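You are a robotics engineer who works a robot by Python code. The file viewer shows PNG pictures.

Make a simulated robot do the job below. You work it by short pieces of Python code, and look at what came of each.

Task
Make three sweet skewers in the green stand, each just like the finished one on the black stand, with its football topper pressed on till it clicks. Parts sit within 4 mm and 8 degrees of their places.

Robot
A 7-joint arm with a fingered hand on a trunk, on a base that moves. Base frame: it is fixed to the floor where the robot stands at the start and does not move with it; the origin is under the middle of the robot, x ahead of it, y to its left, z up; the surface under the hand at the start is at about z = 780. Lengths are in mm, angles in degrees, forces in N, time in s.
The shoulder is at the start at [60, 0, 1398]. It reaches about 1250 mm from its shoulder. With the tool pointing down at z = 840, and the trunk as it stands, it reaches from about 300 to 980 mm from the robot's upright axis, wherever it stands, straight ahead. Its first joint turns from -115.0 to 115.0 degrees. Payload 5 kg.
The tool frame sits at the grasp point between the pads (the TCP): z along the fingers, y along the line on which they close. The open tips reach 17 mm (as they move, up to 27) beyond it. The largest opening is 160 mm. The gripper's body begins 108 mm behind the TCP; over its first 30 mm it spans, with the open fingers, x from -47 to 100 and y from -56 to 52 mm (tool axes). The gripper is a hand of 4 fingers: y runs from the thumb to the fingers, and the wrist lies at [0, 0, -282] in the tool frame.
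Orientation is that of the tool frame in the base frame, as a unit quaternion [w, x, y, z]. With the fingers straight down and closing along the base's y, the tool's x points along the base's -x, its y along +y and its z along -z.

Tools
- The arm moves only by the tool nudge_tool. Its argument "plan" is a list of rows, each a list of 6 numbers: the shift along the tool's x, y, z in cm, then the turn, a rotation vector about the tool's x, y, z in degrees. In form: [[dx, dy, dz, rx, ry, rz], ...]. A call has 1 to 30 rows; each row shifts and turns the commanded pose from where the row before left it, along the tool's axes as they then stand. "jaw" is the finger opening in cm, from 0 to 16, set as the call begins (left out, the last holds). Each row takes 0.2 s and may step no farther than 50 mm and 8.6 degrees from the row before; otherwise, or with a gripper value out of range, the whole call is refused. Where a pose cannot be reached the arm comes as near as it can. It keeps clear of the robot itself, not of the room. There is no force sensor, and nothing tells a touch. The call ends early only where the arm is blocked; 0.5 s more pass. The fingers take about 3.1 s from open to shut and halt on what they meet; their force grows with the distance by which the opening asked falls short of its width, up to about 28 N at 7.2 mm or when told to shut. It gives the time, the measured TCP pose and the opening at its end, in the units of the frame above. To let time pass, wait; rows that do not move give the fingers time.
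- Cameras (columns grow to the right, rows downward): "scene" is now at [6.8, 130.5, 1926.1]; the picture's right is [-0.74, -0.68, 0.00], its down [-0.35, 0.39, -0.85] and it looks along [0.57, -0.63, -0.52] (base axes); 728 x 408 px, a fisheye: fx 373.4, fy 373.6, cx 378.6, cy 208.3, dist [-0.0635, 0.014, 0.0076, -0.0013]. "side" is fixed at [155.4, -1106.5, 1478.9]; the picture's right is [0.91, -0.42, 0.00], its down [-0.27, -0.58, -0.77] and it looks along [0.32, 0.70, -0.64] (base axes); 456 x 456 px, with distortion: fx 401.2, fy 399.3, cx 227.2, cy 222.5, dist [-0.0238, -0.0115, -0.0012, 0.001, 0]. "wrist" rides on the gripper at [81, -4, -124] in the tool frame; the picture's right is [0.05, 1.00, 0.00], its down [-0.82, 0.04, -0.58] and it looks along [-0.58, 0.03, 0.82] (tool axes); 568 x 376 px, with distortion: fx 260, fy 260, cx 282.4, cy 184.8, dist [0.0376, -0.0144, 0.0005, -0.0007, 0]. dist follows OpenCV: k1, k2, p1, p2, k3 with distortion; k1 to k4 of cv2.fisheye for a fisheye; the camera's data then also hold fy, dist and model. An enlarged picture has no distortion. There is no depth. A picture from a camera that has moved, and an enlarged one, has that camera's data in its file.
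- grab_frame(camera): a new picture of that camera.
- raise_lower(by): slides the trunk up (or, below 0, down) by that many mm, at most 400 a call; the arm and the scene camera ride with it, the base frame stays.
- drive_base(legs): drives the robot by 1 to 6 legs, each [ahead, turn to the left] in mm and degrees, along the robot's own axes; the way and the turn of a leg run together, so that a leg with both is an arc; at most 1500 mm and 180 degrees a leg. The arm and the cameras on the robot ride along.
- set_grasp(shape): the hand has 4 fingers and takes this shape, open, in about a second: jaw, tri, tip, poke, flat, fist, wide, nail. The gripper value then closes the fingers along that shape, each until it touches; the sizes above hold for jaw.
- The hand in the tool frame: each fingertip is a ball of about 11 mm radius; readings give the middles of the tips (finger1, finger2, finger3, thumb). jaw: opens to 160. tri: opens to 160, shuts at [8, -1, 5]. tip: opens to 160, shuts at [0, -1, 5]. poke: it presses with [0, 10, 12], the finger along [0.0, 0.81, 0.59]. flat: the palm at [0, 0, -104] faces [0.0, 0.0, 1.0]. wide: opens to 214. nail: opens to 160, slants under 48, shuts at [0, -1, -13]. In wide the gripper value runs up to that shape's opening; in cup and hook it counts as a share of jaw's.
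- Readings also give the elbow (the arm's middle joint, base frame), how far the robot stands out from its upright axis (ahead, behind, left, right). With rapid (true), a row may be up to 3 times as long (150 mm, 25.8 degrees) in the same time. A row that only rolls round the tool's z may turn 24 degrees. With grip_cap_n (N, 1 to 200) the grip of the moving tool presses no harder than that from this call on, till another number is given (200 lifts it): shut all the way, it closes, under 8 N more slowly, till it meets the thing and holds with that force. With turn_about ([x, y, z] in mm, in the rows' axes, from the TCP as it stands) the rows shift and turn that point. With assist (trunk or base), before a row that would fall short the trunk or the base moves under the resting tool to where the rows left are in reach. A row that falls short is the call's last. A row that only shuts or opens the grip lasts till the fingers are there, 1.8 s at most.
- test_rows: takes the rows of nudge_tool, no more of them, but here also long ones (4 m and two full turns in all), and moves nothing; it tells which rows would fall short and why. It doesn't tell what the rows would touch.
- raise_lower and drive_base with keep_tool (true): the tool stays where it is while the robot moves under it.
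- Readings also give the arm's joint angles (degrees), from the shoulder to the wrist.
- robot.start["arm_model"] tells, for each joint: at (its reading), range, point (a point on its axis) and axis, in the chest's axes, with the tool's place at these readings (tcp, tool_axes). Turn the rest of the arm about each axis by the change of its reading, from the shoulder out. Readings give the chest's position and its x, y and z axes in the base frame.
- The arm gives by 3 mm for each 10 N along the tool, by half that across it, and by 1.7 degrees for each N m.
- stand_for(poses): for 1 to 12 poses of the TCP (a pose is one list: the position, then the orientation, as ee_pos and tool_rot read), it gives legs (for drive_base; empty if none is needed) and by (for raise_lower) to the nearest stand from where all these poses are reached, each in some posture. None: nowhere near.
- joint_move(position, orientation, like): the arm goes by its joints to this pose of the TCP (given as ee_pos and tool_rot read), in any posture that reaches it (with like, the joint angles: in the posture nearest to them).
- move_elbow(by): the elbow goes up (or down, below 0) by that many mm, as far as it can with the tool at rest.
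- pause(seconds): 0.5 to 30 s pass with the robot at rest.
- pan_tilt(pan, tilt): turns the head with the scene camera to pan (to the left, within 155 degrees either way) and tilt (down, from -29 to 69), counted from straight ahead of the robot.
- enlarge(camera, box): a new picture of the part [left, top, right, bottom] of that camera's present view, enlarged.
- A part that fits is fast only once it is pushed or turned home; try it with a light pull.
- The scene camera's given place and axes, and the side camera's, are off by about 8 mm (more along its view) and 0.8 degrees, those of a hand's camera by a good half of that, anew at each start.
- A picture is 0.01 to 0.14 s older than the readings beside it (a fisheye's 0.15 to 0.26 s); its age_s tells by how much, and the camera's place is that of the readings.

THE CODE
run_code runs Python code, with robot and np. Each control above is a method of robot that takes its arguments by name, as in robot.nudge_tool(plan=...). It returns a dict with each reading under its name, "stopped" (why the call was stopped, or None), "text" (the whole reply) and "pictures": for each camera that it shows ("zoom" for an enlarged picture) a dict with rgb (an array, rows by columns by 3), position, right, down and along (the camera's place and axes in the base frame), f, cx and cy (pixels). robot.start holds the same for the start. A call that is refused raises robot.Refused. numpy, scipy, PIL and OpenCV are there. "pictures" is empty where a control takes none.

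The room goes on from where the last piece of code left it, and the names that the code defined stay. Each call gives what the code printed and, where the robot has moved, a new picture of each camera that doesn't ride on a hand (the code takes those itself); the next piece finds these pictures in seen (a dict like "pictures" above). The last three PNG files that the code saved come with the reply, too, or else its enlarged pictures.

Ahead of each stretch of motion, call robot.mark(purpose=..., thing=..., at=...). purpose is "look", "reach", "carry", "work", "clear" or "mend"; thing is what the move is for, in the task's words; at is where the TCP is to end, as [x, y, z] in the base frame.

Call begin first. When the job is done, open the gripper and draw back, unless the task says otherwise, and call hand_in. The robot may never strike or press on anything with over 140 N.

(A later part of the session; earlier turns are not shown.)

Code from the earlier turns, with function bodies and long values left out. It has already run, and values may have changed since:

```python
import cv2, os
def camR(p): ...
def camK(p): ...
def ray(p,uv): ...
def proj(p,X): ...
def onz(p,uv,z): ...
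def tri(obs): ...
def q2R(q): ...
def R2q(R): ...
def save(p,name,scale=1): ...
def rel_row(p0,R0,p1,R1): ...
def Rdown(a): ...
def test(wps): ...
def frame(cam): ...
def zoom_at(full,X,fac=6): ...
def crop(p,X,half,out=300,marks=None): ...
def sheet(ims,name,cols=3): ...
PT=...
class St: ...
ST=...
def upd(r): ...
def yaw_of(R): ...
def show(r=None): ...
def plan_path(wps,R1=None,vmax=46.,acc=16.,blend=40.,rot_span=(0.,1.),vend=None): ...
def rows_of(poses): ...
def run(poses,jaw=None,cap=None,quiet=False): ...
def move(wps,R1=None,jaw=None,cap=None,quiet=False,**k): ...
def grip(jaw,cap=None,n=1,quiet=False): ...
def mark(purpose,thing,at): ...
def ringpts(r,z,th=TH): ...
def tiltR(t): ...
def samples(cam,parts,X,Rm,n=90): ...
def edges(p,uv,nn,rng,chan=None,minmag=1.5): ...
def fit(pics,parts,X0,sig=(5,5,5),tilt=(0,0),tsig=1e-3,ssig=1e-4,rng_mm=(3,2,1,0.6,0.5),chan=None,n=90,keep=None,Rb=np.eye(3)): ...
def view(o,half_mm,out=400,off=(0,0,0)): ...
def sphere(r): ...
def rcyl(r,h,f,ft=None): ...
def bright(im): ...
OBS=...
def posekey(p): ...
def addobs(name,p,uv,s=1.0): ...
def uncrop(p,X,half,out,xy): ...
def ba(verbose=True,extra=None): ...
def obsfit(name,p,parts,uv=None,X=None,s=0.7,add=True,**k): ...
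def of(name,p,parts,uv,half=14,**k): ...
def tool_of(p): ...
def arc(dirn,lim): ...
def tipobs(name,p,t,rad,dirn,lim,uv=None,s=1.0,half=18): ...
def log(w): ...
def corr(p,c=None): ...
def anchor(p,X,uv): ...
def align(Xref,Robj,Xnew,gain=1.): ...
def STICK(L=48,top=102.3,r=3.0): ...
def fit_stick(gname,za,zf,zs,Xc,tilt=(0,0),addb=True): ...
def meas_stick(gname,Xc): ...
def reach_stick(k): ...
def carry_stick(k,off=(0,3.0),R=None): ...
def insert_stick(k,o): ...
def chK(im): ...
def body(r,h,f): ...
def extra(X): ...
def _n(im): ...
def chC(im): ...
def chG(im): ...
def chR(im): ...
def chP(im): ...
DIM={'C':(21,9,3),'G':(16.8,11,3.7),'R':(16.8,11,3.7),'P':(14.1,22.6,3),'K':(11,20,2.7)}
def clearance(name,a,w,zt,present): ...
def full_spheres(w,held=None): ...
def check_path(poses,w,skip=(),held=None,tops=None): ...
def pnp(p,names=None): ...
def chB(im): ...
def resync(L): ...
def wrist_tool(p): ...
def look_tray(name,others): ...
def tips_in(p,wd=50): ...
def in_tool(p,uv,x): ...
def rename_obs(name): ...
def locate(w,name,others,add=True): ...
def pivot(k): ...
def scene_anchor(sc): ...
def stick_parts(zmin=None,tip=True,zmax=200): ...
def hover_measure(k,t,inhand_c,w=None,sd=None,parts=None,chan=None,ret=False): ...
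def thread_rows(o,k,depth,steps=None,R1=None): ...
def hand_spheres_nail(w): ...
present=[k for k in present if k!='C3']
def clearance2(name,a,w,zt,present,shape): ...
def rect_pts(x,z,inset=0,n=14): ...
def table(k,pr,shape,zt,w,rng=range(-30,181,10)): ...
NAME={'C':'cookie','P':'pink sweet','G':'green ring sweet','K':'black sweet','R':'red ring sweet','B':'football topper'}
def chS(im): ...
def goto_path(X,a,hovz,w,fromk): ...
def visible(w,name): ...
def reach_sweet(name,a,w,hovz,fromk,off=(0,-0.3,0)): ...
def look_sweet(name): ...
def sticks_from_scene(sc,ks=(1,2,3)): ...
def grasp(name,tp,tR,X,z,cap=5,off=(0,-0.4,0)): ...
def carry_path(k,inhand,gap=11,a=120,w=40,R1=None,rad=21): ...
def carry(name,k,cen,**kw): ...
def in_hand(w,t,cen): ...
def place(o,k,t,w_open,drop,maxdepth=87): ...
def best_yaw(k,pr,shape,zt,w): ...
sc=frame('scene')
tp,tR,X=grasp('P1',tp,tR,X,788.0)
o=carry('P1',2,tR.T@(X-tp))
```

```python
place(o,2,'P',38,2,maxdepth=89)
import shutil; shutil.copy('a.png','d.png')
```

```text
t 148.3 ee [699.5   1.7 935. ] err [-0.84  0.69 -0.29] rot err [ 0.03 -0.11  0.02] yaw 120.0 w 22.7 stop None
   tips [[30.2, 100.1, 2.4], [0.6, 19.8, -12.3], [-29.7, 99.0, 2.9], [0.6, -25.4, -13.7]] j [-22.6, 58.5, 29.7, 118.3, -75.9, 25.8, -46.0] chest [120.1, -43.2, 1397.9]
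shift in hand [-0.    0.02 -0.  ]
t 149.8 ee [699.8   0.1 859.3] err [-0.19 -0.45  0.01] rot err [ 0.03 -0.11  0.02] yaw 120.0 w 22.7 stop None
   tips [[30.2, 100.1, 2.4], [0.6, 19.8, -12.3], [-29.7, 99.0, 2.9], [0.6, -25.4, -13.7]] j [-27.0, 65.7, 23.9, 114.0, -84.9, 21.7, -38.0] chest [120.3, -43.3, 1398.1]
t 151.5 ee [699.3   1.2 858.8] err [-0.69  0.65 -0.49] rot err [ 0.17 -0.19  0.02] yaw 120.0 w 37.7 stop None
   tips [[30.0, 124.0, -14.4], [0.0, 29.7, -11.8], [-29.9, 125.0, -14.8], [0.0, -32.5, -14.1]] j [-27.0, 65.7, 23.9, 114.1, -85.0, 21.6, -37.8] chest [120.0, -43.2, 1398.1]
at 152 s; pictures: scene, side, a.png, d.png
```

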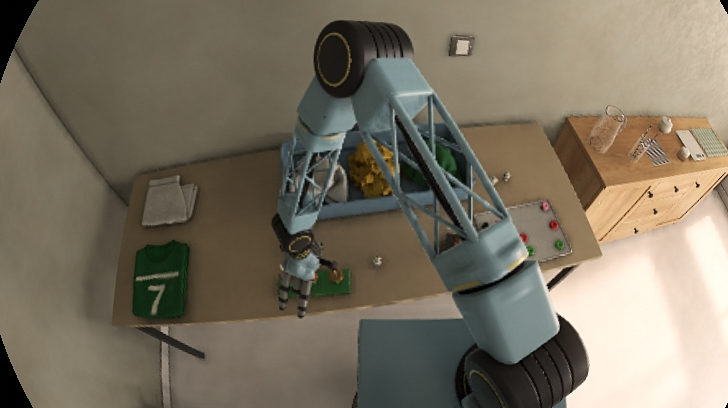

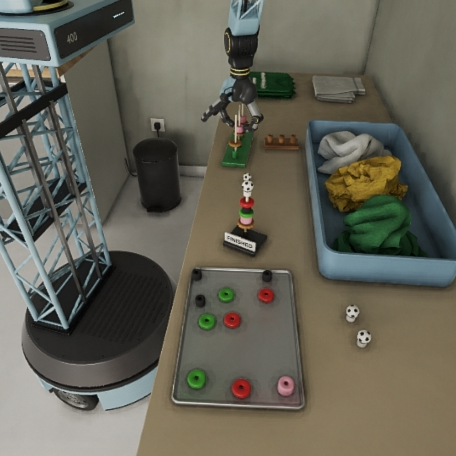

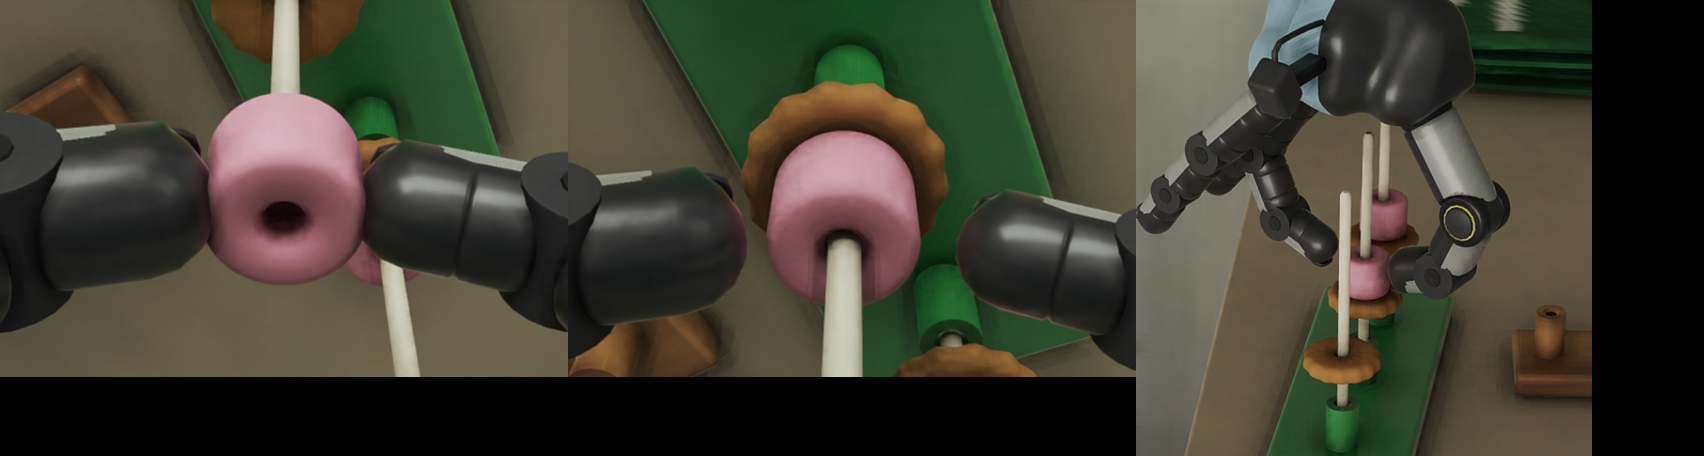

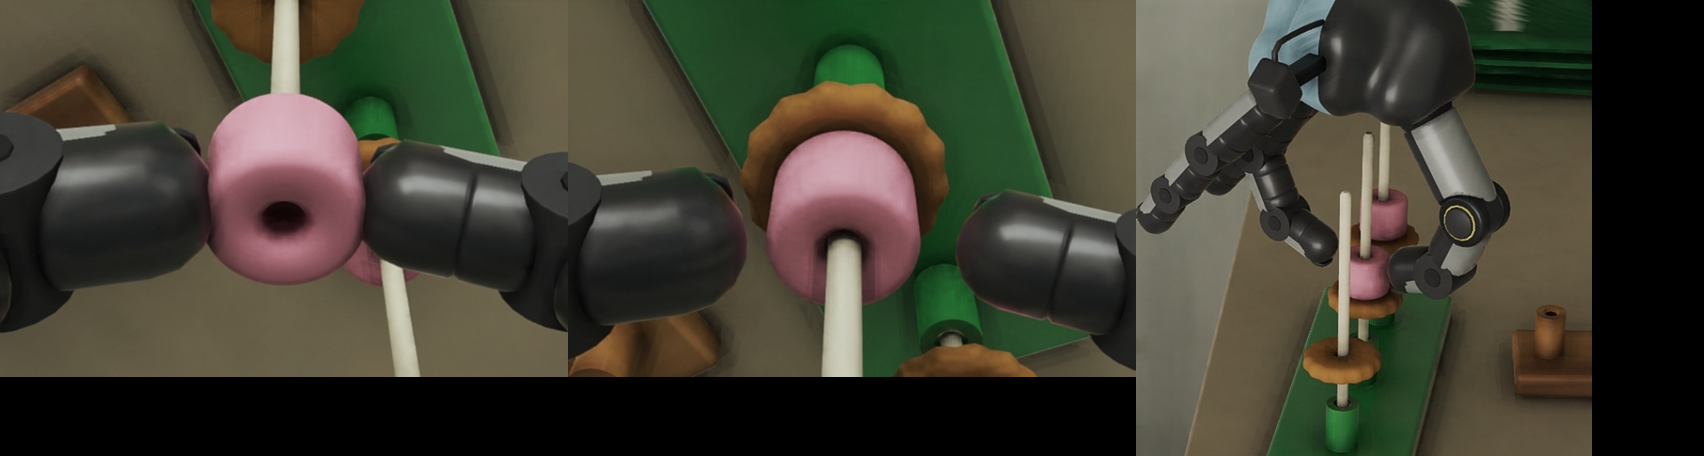

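```python
os.remove('d.png')
table('P3',present,'nail',789,35,range(85,116,5))
tp,tR,X=reach_sweet('P3',100,35,814,2)
sc=frame('scene'); sheet(sticks_from_scene(sc),'c.png')
```

```text
P3 85:23R2/1/32 90:25R2/1/41 95:29R2/2/51 100:31R2/3/60 105:26R2/2/69 110:23R2/1/76 115:23R2/1/67
27 rows; lead 150 1008 {'sample': 34, 'bstand': 172, 'stick1': 31, 'stack1': 37, 'stick3': 23, 'stack3': 32}
t 157.4 ee [ 398.7 -825.4  815.5] err [-0.62  0.33  1.5 ] rot err [-0.24  0.09  0.1 ] yaw 100.1 w 35.1 stop None
   tips [[30.9, 122.8, -13.6], [0.1, 28.4, -11.7], [-29.9, 122.0, -11.9], [0.2, -31.3, -13.1]] j [52.1, 83.4, 33.5, 70.0, -54.8, 42.2, -141.2] chest [120.9, -42.4, 1398.1]
others ['R3']
true-cmd [ 0.48 -2.28  2.4 ] rot [-0.16  0.07  0.2 ] P3 [ 400.17 -826.64  795.66] moved [ 0.8  -0.61  0.  ] in tool [-0.64  1.34 20.74] scale 1.008
stick 1 tilt [-0.11  0.09] tip [657.98 -60.98 944.88] [(125, 155, 0.37)]
stick 2 tilt [ 0.4  -0.03] tip [700.88   0.41 944.93] [(124, 124, 0.24)]
stick 3 tilt [0.14 0.08] tip [742.26  62.97 944.94] [(117, 125, 0.28)]
at 157 s; pictures: scene, side, a.png, b.png, c.png
```

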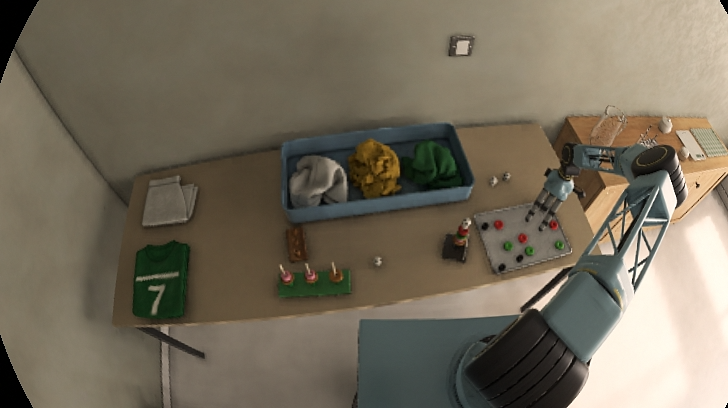

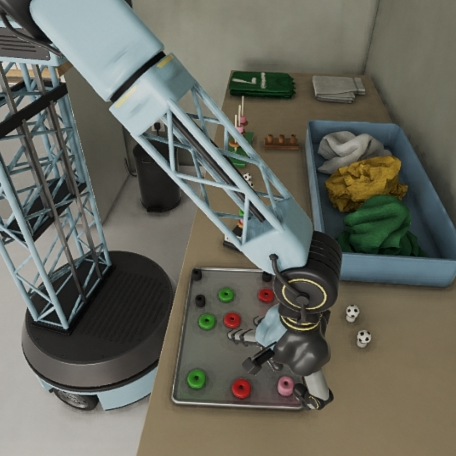

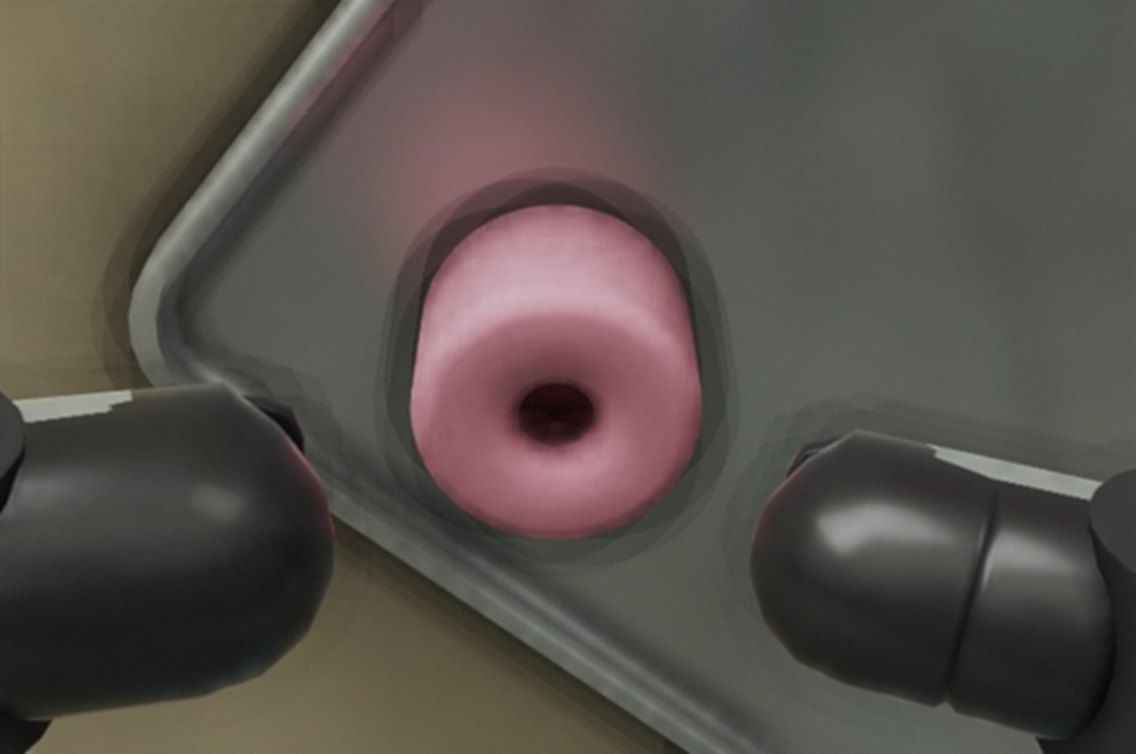

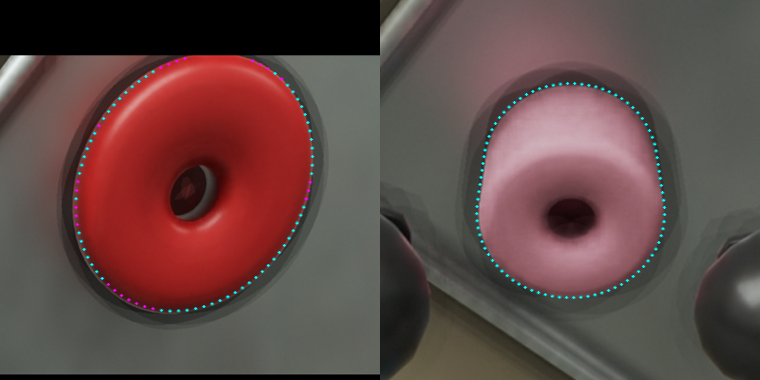

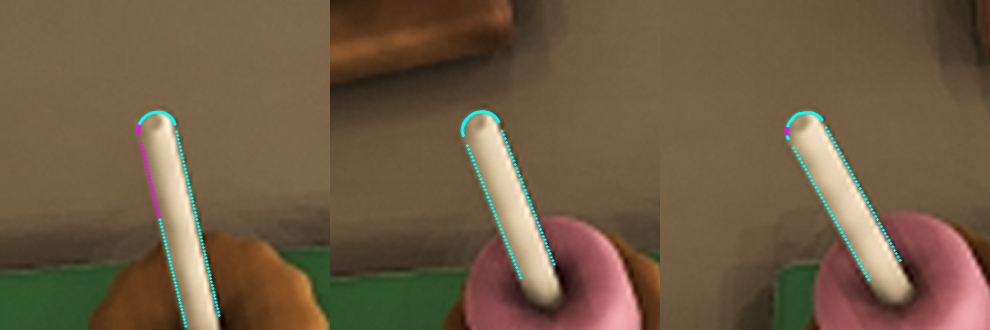

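```python
def look_sweet(name):
    wp=frame('wrist'); log(wp); oth=visible(wp,name); print('others',oth)
    OBS[:]=[o for o in OBS if posekey(o[1])!=posekey(wp)]
    return locate(wp,name,oth+[name])
tp,tR,X=look_sweet('P3')
tp,tR,X=grasp('P3',tp,tR,X,789.0)
```

```text
others ['R3']
true-cmd [ 0.48 -1.74  1.22] rot [-0.16  0.08  0.25] P3 [ 399.54 -826.25  795.66] moved [ 0.16 -0.23  0.  ] in tool [ 0.01  1.3  19.56] scale 1.008
t 158.8 ee [ 400.4 -824.   787.8] err [1.42 0.11 0.02] rot err [-0.35  0.08  0.1 ] yaw 100.1 w 35.1 stop None
   tips [[30.9, 122.8, -13.6], [0.1, 28.4, -11.7], [-29.9, 122.0, -11.9], [0.2, -31.3, -13.1]] j [51.5, 85.8, 32.7, 68.1, -55.1, 41.2, -141.5] chest [121.0, -42.5, 1398.1]
t 160.1 ee [ 400.2 -823.8  788.3] err [1.22 0.31 0.52] rot err [-0.24  0.09  0.1 ] yaw 100.1 w 24.3 stop None
   tips [[30.3, 114.4, -6.2], [0.0, 20.6, -12.6], [-29.6, 112.9, -6.1], [-0.2, -26.4, -14.5]] j [51.5, 85.7, 32.7, 68.1, -55.0, 41.2, -141.6] chest [120.9, -42.4, 1398.1]
true-cmd [ 0.12 -0.82 -0.25] rot [-0.18  0.08  0.24] P3 [ 399.28 -826.12  795.66] moved [-0.09 -0.09  0.  ] in tool [ 0.05 -1.22 -8.12] scale 0.991
at 160 s; pictures: scene, side, a.png, b.png
```

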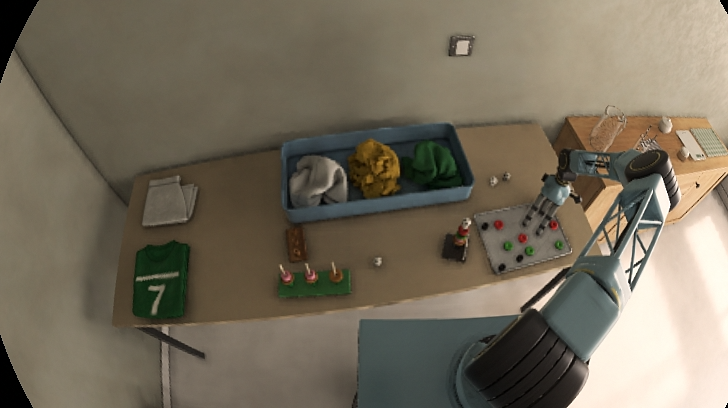

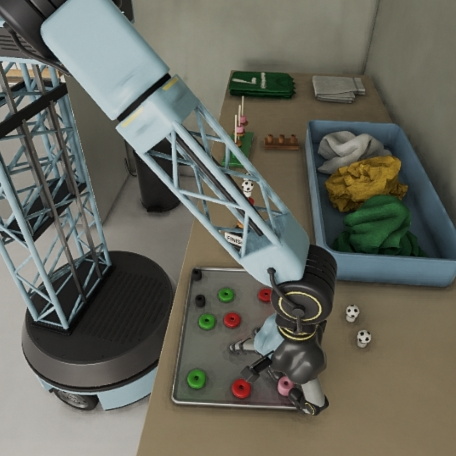

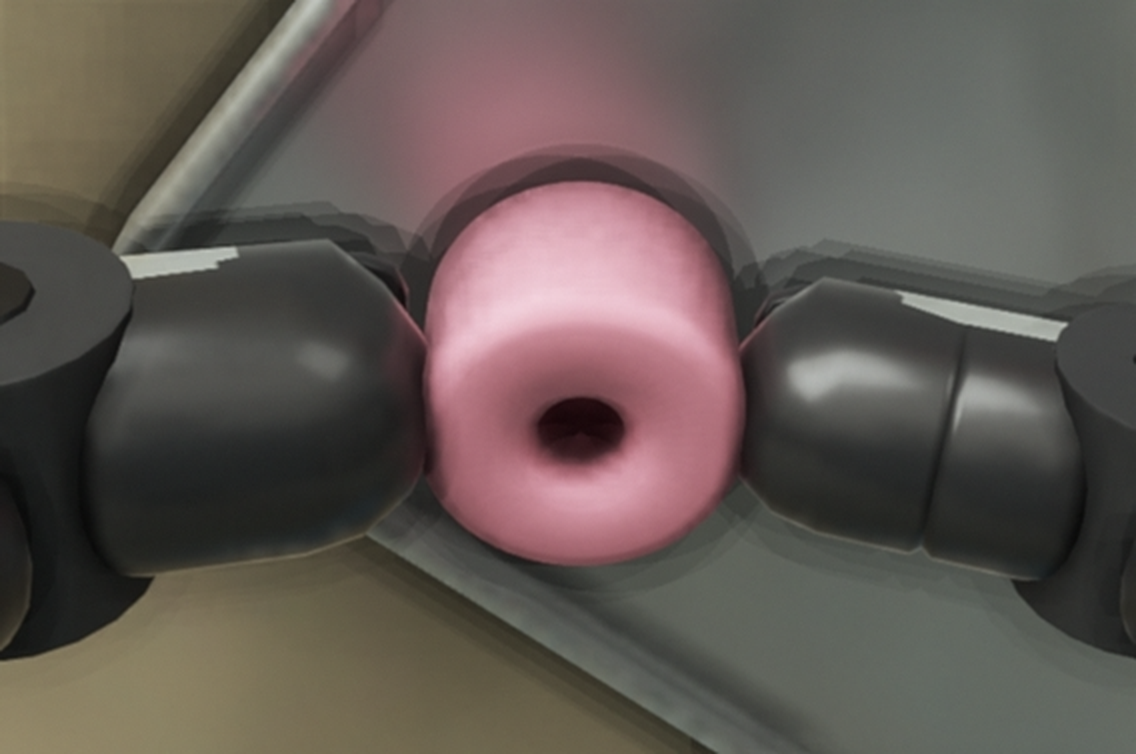

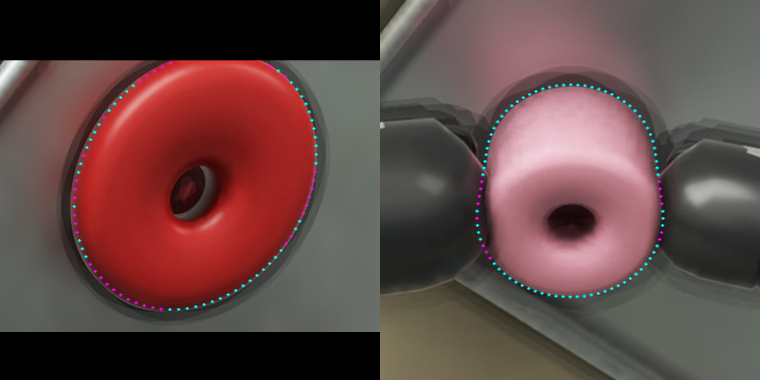

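```python
o=carry('P3',1,tR.T@(X-tp))
```

```text
27 rows; lead 130 1008 {'sample': 21, 'bstand': 163, 'stick2': 54, 'stack2': 85, 'stick3': 91, 'stack3': 107}
t 165.9 ee [656.  -60.1 958.6] err [-0.62  0.09 -1.06] rot err [ 0.03 -0.11  0.02] yaw 120.0 w 24.0 stop None
   tips [[30.5, 98.5, 1.6], [0.0, 20.6, -12.6], [-29.7, 100.2, 1.8], [-0.2, -26.4, -14.5]] j [-15.8, 54.1, 29.2, 126.0, -81.7, 23.4, -44.7] chest [120.2, -43.0, 1397.6]
stick tilt [-0.24  0.28] tip [657.75 -60.45 944.28] vs head [-0.23  0.53 -0.61] [(122, 155, 0.37), (86, 106, 0.21)]
top item off axis [-0.63  0.13  0.  ] [(73, 90, 0.53)] [(64, 160, 0.59)] shift by item [-1.96  0.42  0.  ] by shaft [-1.97  0.62  0.  ]
wrist shift [1.38 1.52 0.  ] [(73, 73, 0.25)]
held [657.86 -60.8  966.18] in tool [-0.01 -1.19 -8.55] tilt [-0.62 -1.15] [(110, 160, 0.39), (78, 160, 0.35)] hole-tip [ 0.23 -0.13 10.6 ]  true-cmd [ 0.64  0.43 -2.03]
at 166 s; pictures: scene, side, a.png
```

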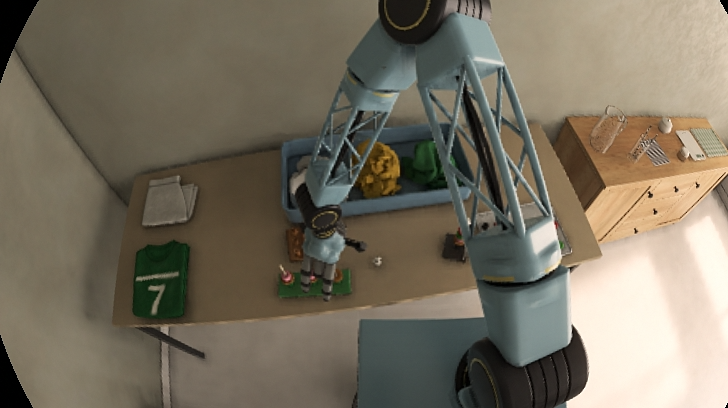

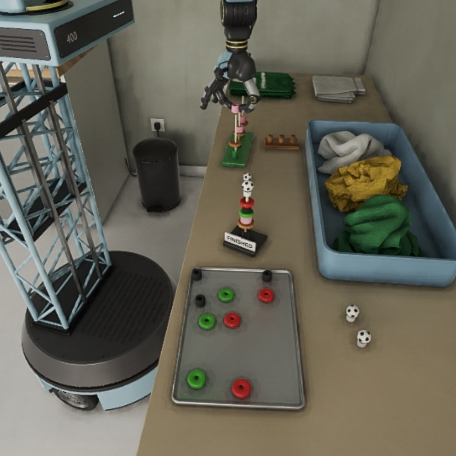

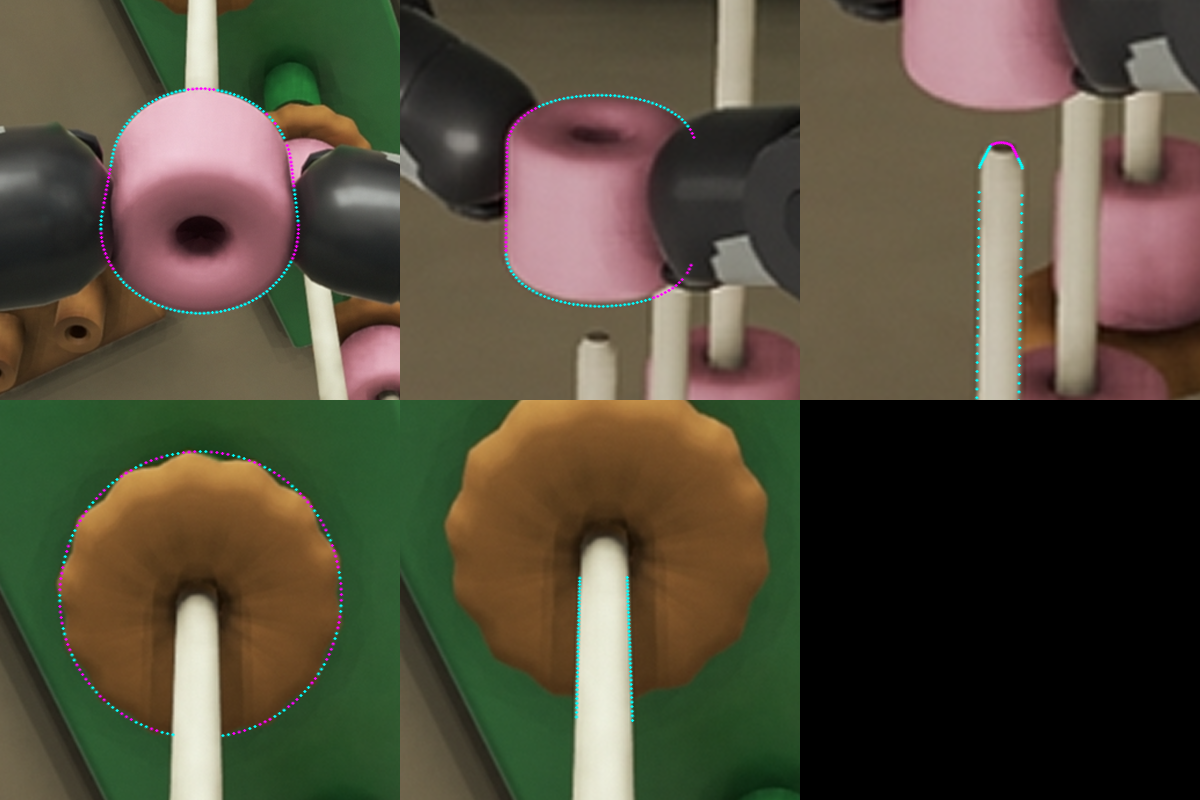

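```python
place(o,1,'P',38,2,maxdepth=89)
pr=list(present)
for k in ['G2','G1','G3']:
    print(k,best_yaw(k,pr,'nail',783.8,40)); pr.remove(k)
```

```text
t 167.6 ee [656.7 -59.5 936.1] err [0.3  0.71 0.05] rot err [ 0.06 -0.22  0.13] yaw 120.1 w 24.0 stop None
   tips [[30.5, 98.5, 1.6], [0.0, 20.6, -12.6], [-29.7, 100.2, 1.8], [-0.2, -26.4, -14.5]] j [-17.6, 56.4, 27.0, 124.9, -86.0, 22.1, -40.7] chest [120.0, -42.9, 1397.6]
shift in hand [-0.06 -0.07 -0.  ]
t 169.3 ee [657.1 -59.6 859.9] err [ 0.62  1.48 -0.15] rot err [ 0.06 -0.22  0.13] yaw 120.1 w 23.4 stop None
   tips [[30.5, 98.5, 1.6], [0.0, 20.6, -12.6], [-29.7, 100.2, 1.8], [-0.1, -25.8, -14.4]] j [-19.9, 64.9, 23.4, 120.5, -99.4, 21.3, -29.3] chest [120.2, -43.5, 1396.9]
t 171.0 ee [657.2 -60.  859.8] err [ 0.72  1.08 -0.25] rot err [ 0.06 -0.22  0.13] yaw 120.1 w 37.1 stop None
   tips [[30.2, 124.0, -13.7], [0.5, 29.6, -13.1], [-29.5, 123.6, -13.8], [0.1, -32.3, -13.7]] j [-19.9, 64.9, 23.4, 120.5, -99.5, 21.3, -29.2] chest [120.2, -43.5, 1396.9]
G2 [(np.float64(8.3), 40, 'G1', 8, 18, 18), (np.float64(8.1), 35, 'G1', 8, 15, 20), (np.float64(6.5), 30, 'G1', 6, 12, 23), (np.float64(5.4), 120, 'R2', 5, 6, 14), (np.float64(5.4), 115, 'K3', 5, 7, 6), (np.float64(5.2), 45, 'G1', 5, 21, 17)]
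G1 [(np.float64(8.2), 145, 'K3', 8, 25, 6), (np.float64(5.7), 140, 'K1', 6, 26, 2), (np.float64(5.5), 110, 'K1', 7, 37, 2), (np.float64(4.4), 50, 'stand', 4, 24, 4), (np.float64(4.3), 150, 'K3', 4, 25, 9), (np.float64(2.0), 105, 'K1', 3, 34, -2)]
G3 [(np.float64(6.9), 110, 'R3', 22, 4, 6), (np.float64(5.7), 115, 'R3', 18, 3, 14), (np.float64(4.6), 120, 'R3', 14, 2, 22), (np.float64(4.1), 15, 'R2', 5, 1, 68), (np.float64(3.5), 125, 'R3', 11, 1, 29), (np.float64(3.4), 35, 'R2', 4, 0, 52)]
at 171 s; pictures: scene, side, a.png
```

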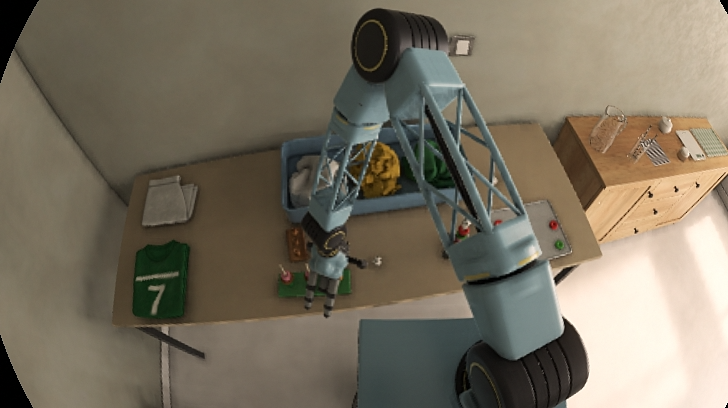

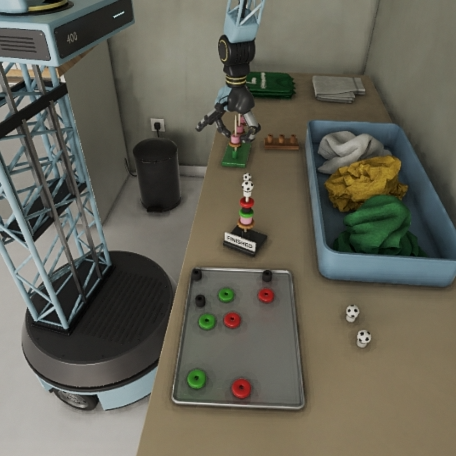

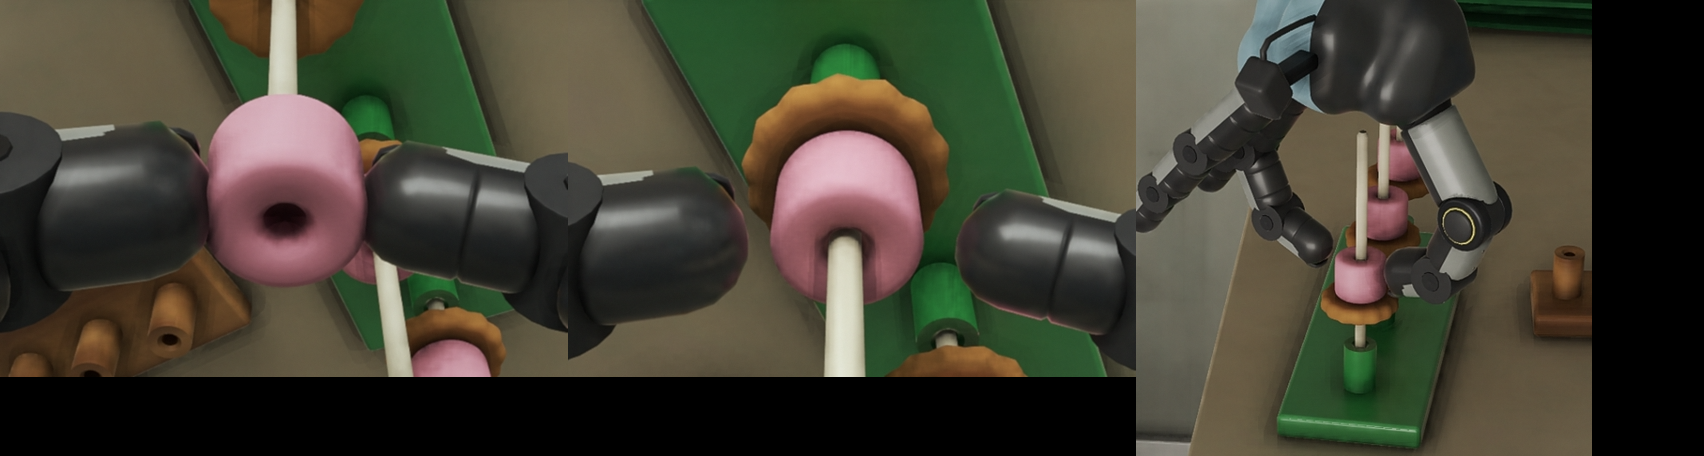

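```python
tp,tR,X=reach_sweet('G2',37,41,802,1)
sc=frame('scene'); sheet(sticks_from_scene(sc),'c.png')
```

```text
23 rows; lead 120 1020 {'sample': 24, 'bstand': 72, 'stick2': 24, 'stack2': 33, 'stick3': 85, 'stack3': 80}
t 176.1 ee [ 325.7 -634.1  802.2] err [ 0.56 -0.57  0.2 ] rot err [-0.2  -0.15  0.02] yaw 37.0 w 40.0 stop None
   tips [[29.3, 123.6, -15.2], [-0.5, 30.7, -11.7], [-30.1, 123.9, -15.3], [0.5, -32.7, -14.2]] j [43.7, 69.7, 10.8, 104.9, -61.6, 11.5, -55.5] chest [119.9, -43.9, 1396.6]
others []
true-cmd [ 0.26 -0.99 -0.87] rot [-0.13  0.01  0.12] G2 [ 324.9  -633.67  789.92] moved [-0.    0.04  0.  ] in tool [ 1.    0.13 11.21] scale 1.003
stick 1 tilt [-0.16  0.49] tip [657.7  -60.42 944.88] [(99, 125, 0.41)]
stick 2 tilt [0.37 0.13] tip [700.81   0.82 944.93] [(125, 125, 0.26)]
stick 3 tilt [0.15 0.12] tip [742.28  63.06 944.94] [(125, 125, 0.24)]
at 176 s; pictures: scene, side, a.png, b.png, c.png
```

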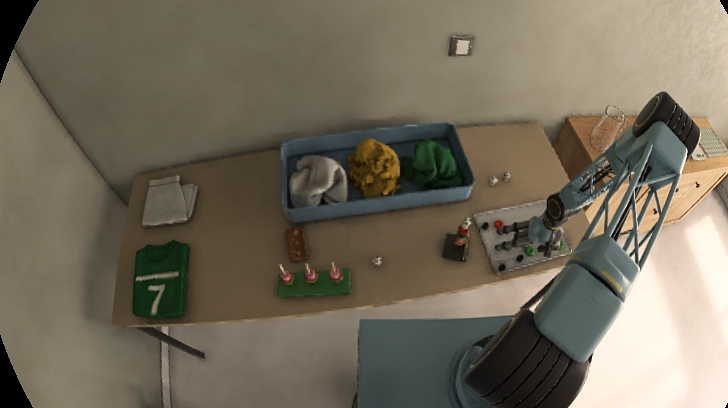

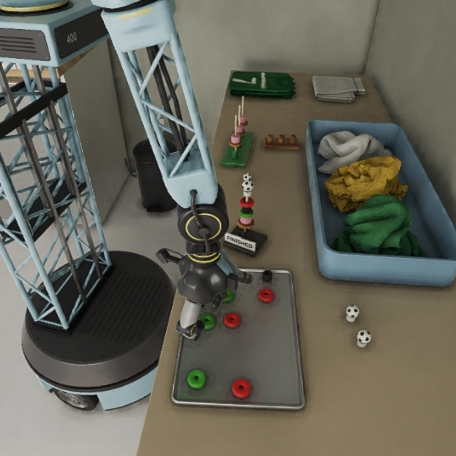

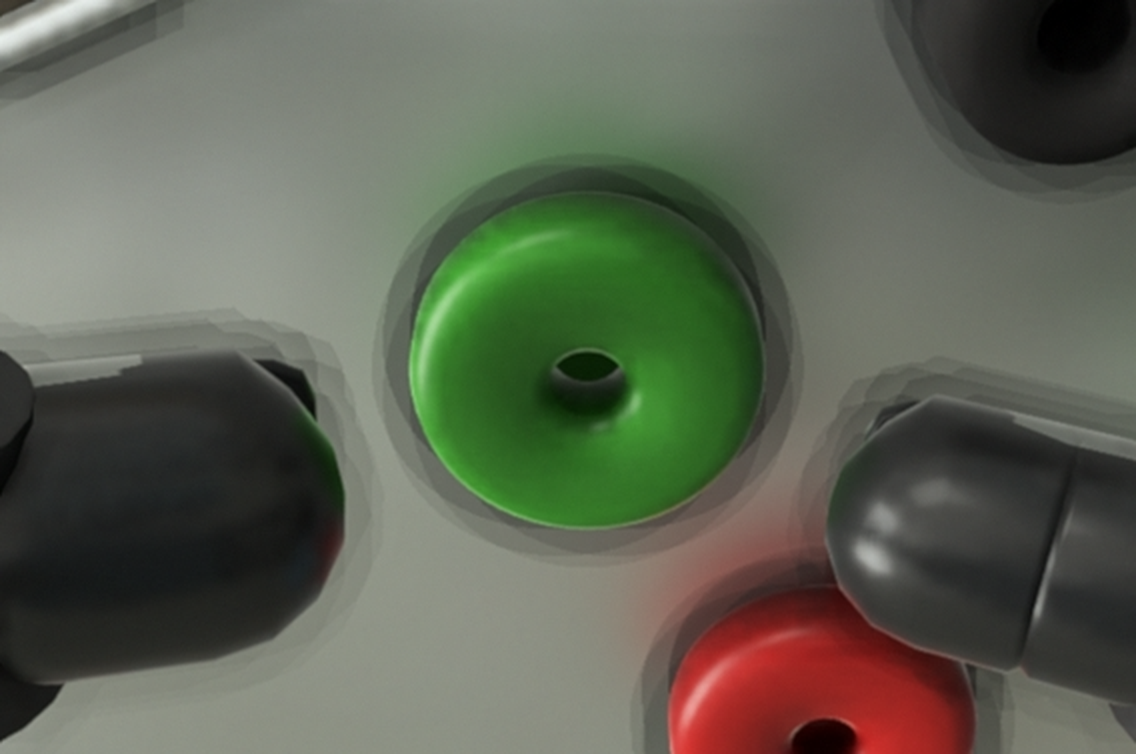

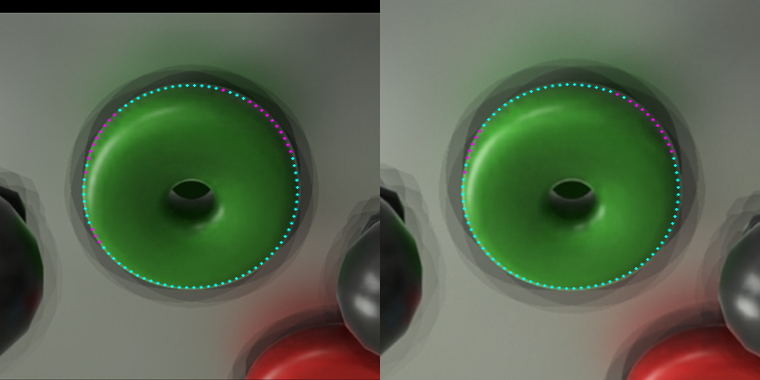

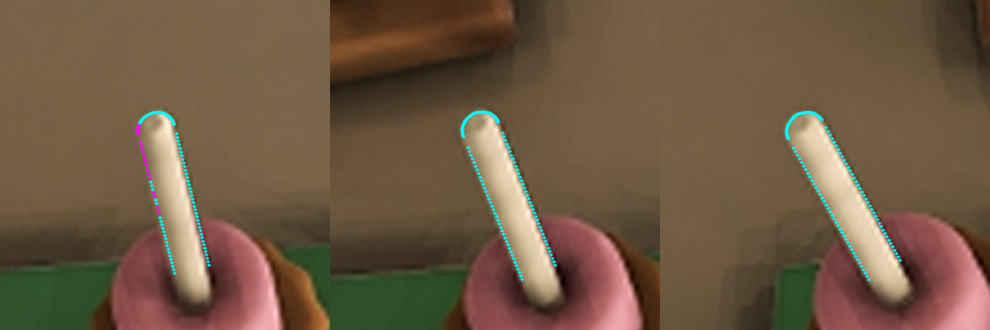

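```python
def visible(w,name):
    out=[]; c=corr(w); tp_,tR_=tool_of(w)
    for k in present:
        if k==name or k[0] in 'B': continue
        u,v=proj(c,PT[k]); q=tR_.T@(PT[k]-tp_)
        if 40<u<528 and 22<v<122 and q[0]>12: out.append(k)
    return out
tp,tR,X=look_sweet('G2')
tp,tR,X=grasp('G2',tp,tR,X,783.5)
```

```text
others ['K3']
true-cmd [ 0.21 -0.9  -0.77] rot [-0.12  0.01  0.12] G2 [ 324.9  -633.62  789.92] moved [-0.    0.09  0.  ] in tool [ 0.94  0.15 11.31] scale 1.001
t 177.1 ee [ 326.2 -632.6  784.6] err [ 1.19 -0.12  0.33] rot err [-0.26 -0.    0.28] yaw 37.3 w 40.0 stop None
   tips [[29.3, 123.6, -15.2], [-0.5, 30.7, -11.7], [-30.1, 123.9, -15.3], [0.5, -32.7, -14.2]] j [42.7, 71.5, 9.6, 103.6, -61.9, 10.3, -54.9] chest [119.9, -43.9, 1396.6]
t 178.4 ee [ 326.5 -632.5  784.8] err [ 1.49 -0.02  0.53] rot err [-0.15 -0.05  0.28] yaw 37.3 w 27.1 stop None
   tips [[30.2, 118.3, -9.8], [0.5, 22.9, -12.4], [-30.1, 117.1, -8.9], [0.3, -27.5, -13.3]] j [42.7, 71.5, 9.6, 103.7, -61.9, 10.3, -54.9] chest [120.0, -43.8, 1396.6]
true-cmd [ 0.62 -0.8   0.22] rot [-0.19 -0.16  0.16] G2 [ 324.61 -634.08  789.92] moved [-0.29 -0.37  0.  ] in tool [-0.05 -1.3  -5.43] scale 0.927
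at 178 s; pictures: scene, side, a.png, b.png
```

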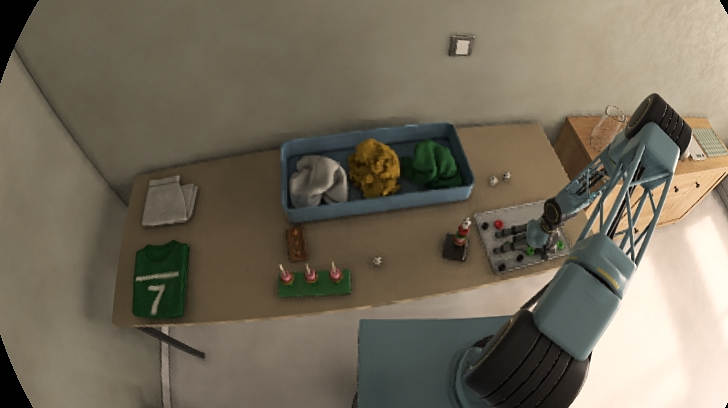

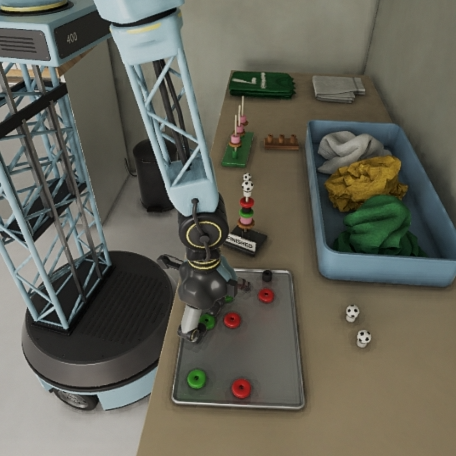

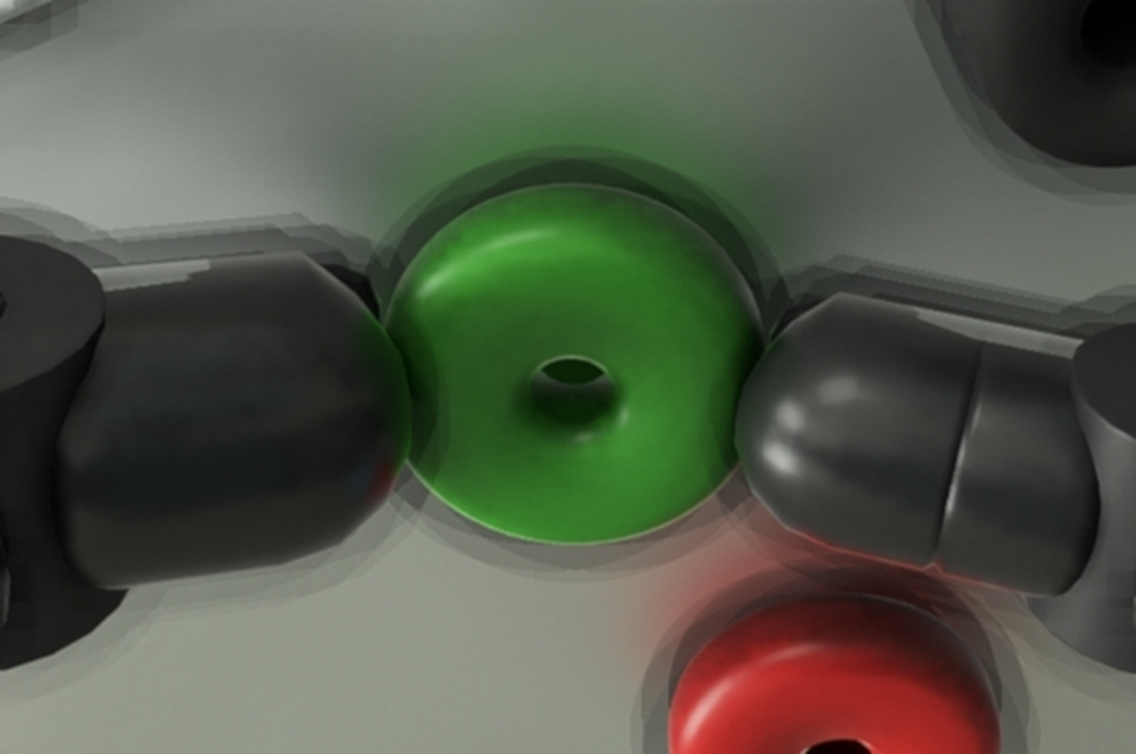

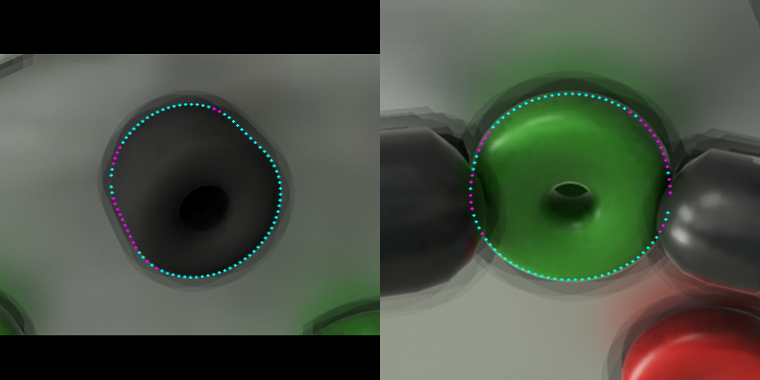

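```python
cen=tR.T@(X-tp); w=frame('wrist'); c0,_,_=in_hand(w,'G',cen)
mark('carry',NAME['G'],ST.cp+[0,0,24])
run([(ST.cp+[0,0,z],ST.cR) for z in (7,15,24)])
w=frame('wrist'); c1,z,oo=in_hand(w,'G',cen); print(c0,c1); save(z,'b.png',2)
```

```text
t 179.4 ee [ 325.5 -632.8  808. ] err [ 0.49 -0.32 -0.27] rot err [-0.26 -0.    0.28] yaw 37.3 w 25.1 stop None
   tips [[30.2, 103.4, -0.3], [-0.4, 22.9, -11.7], [-29.8, 100.6, 2.1], [0.8, -26.5, -14.1]] j [43.7, 68.9, 10.7, 105.6, -61.4, 11.4, -55.7] chest [119.8, -43.6, 1396.6]
[-0.15 -1.28 -5.42] [ 1.33 -1.84 -5.43]
at 179 s; pictures: scene, side, b.png
```

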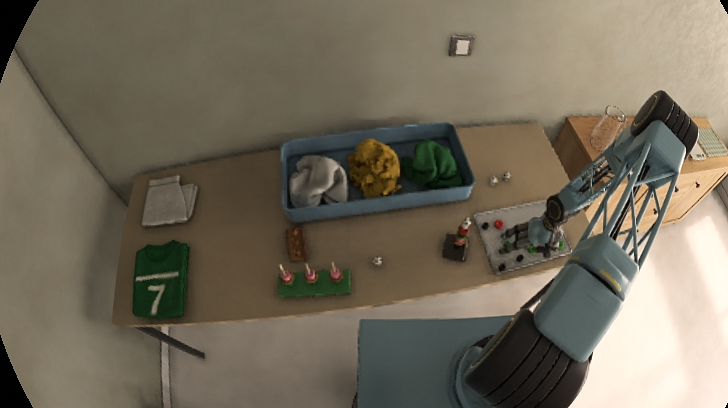

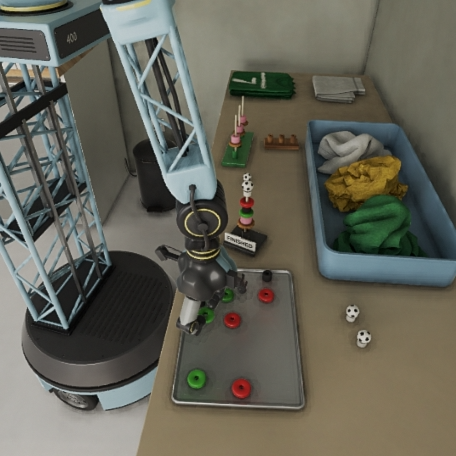

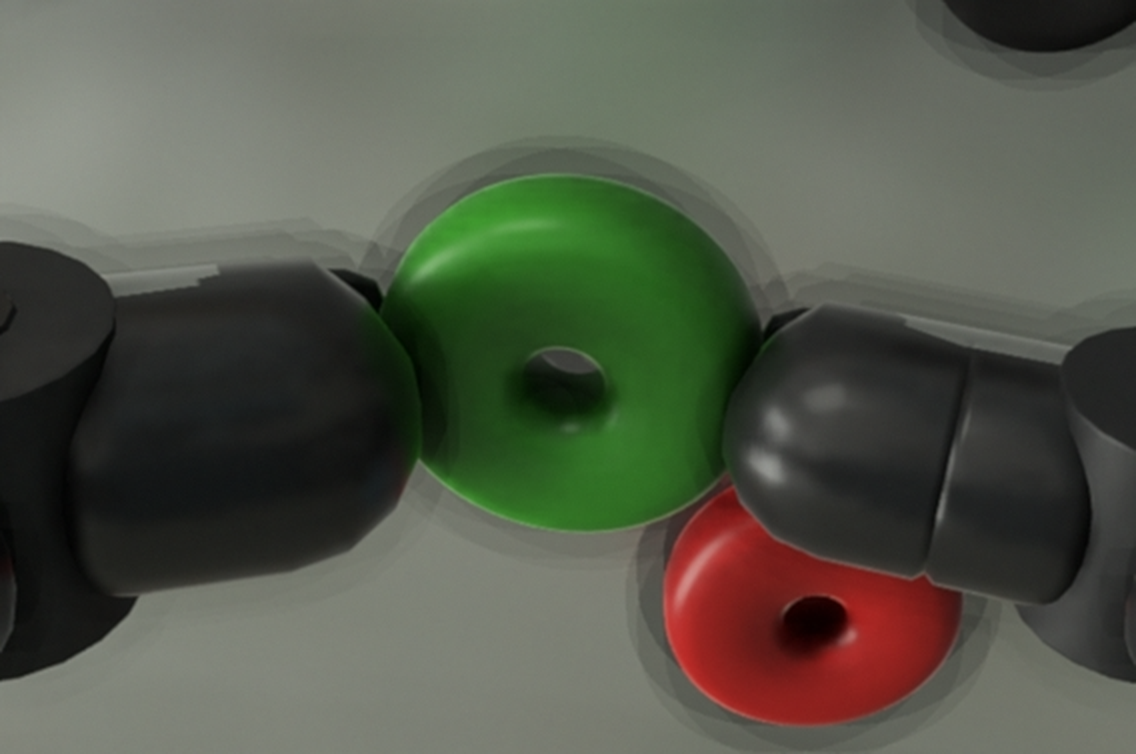

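```python
sd=frame('side'); tp_,tR_=tool_of(w); X0=tp_+tR_@[0,-1.5,-3.5]; zs=zoom_at(sd,X0)
o=fit([z],body(*DIM['G']),X0,sig=(3,3,1.5),tsig=15,chan=chG,n=200,rng_mm=(3,2,1,.7)); print(tR_.T@(o.X-tp_),o.tilt,tR_.T@o.R[:,2],o.stat)
o2=fit([z],body(17.05,11,3.7),X0,sig=(3,3,1.5),tsig=15,n=200,rng_mm=(3,2,1,.7)); print(tR_.T@(o2.X-tp_),o2.tilt,tR_.T@o2.R[:,2],o2.stat)
sheet(view(o,28,600)+view(o2,28,600)+[crop(zs,X0,90,600)],'a.png')
```

```text
[ 0.18 -1.4  -2.97] [-6.23 -5.86] [-0.02 -0.15 -0.99] [(158, 200, 0.4)]
[ 0.65 -1.26 -3.88] [-4.99 -8.96] [-0.08 -0.16 -0.98] [(127, 200, 0.39)]
at 179 s; pictures: a.png
```

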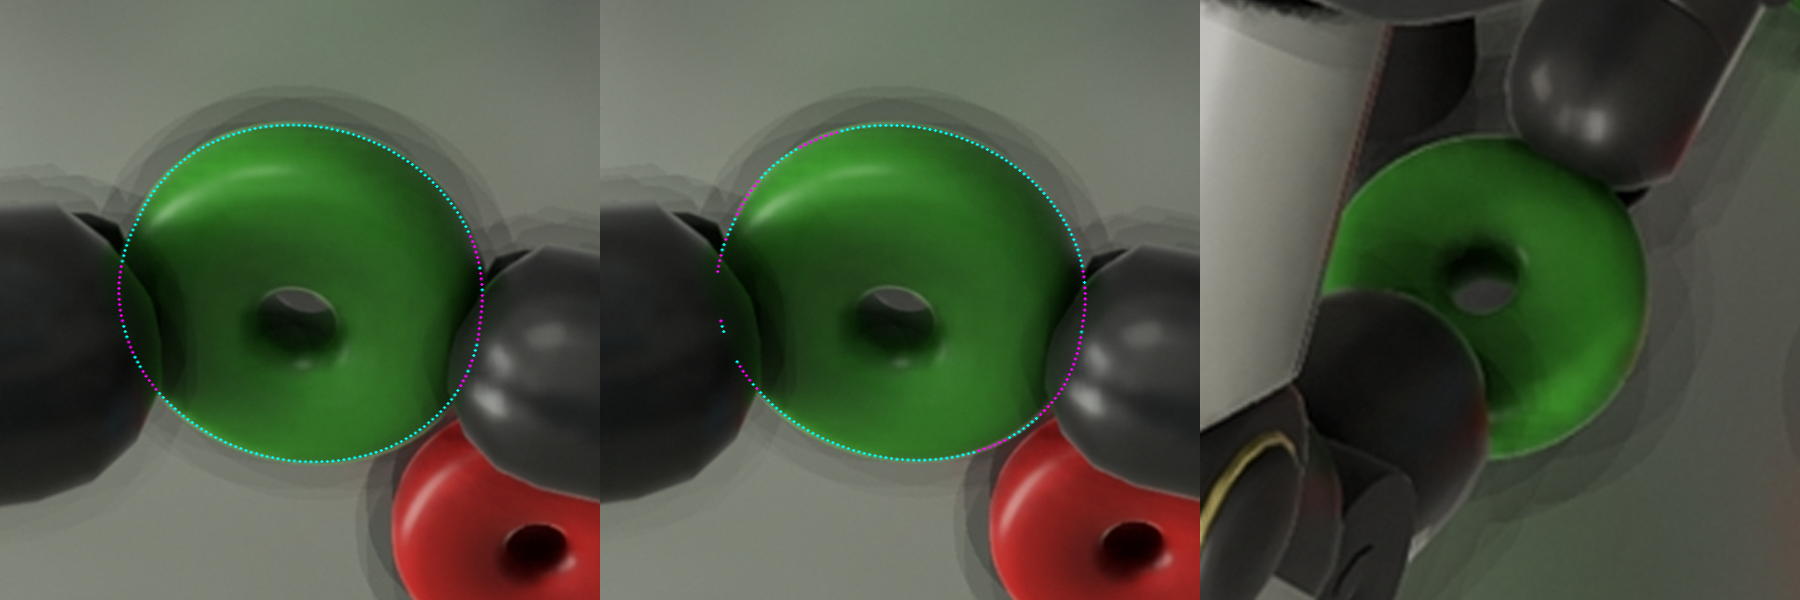

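```python
upd(robot.pause(seconds=1.0)); show()
w=frame('wrist'); tp_,tR_=tool_of(w); X0=tp_+tR_@[0.2,-1.4,-3]; z=zoom_at(w,X0,3.2)
o=fit([z],body(*DIM['G']),X0,sig=(3,3,.1),tilt=o.tilt,tsig=15,chan=chG,n=200,rng_mm=(3,2,1,.7)); print(tR_.T@(o.X-tp_),o.tilt,tR_.T@o.R[:,2],o.stat)
sheet(view(o,28,600),'a.png')
```

```text
t 180.4 ee [ 325.7 -633.3  808.2] err [ 0.69 -0.82 -0.07] rot err [-0.26 -0.    0.28] yaw 37.3 w 25.0 stop None
   tips [[30.1, 101.1, 1.6], [-0.4, 22.9, -11.7], [-29.8, 100.6, 2.1], [0.5, -26.0, -13.9]] j [43.8, 68.9, 10.9, 105.5, -61.3, 11.6, -55.8] chest [119.9, -44.0, 1396.6]
[ 0.29 -1.26 -2.99] [-5.07 -5.52] [-0.03 -0.13 -0.99] [(156, 200, 0.35)]
at 180 s; pictures: scene, side, a.png
```

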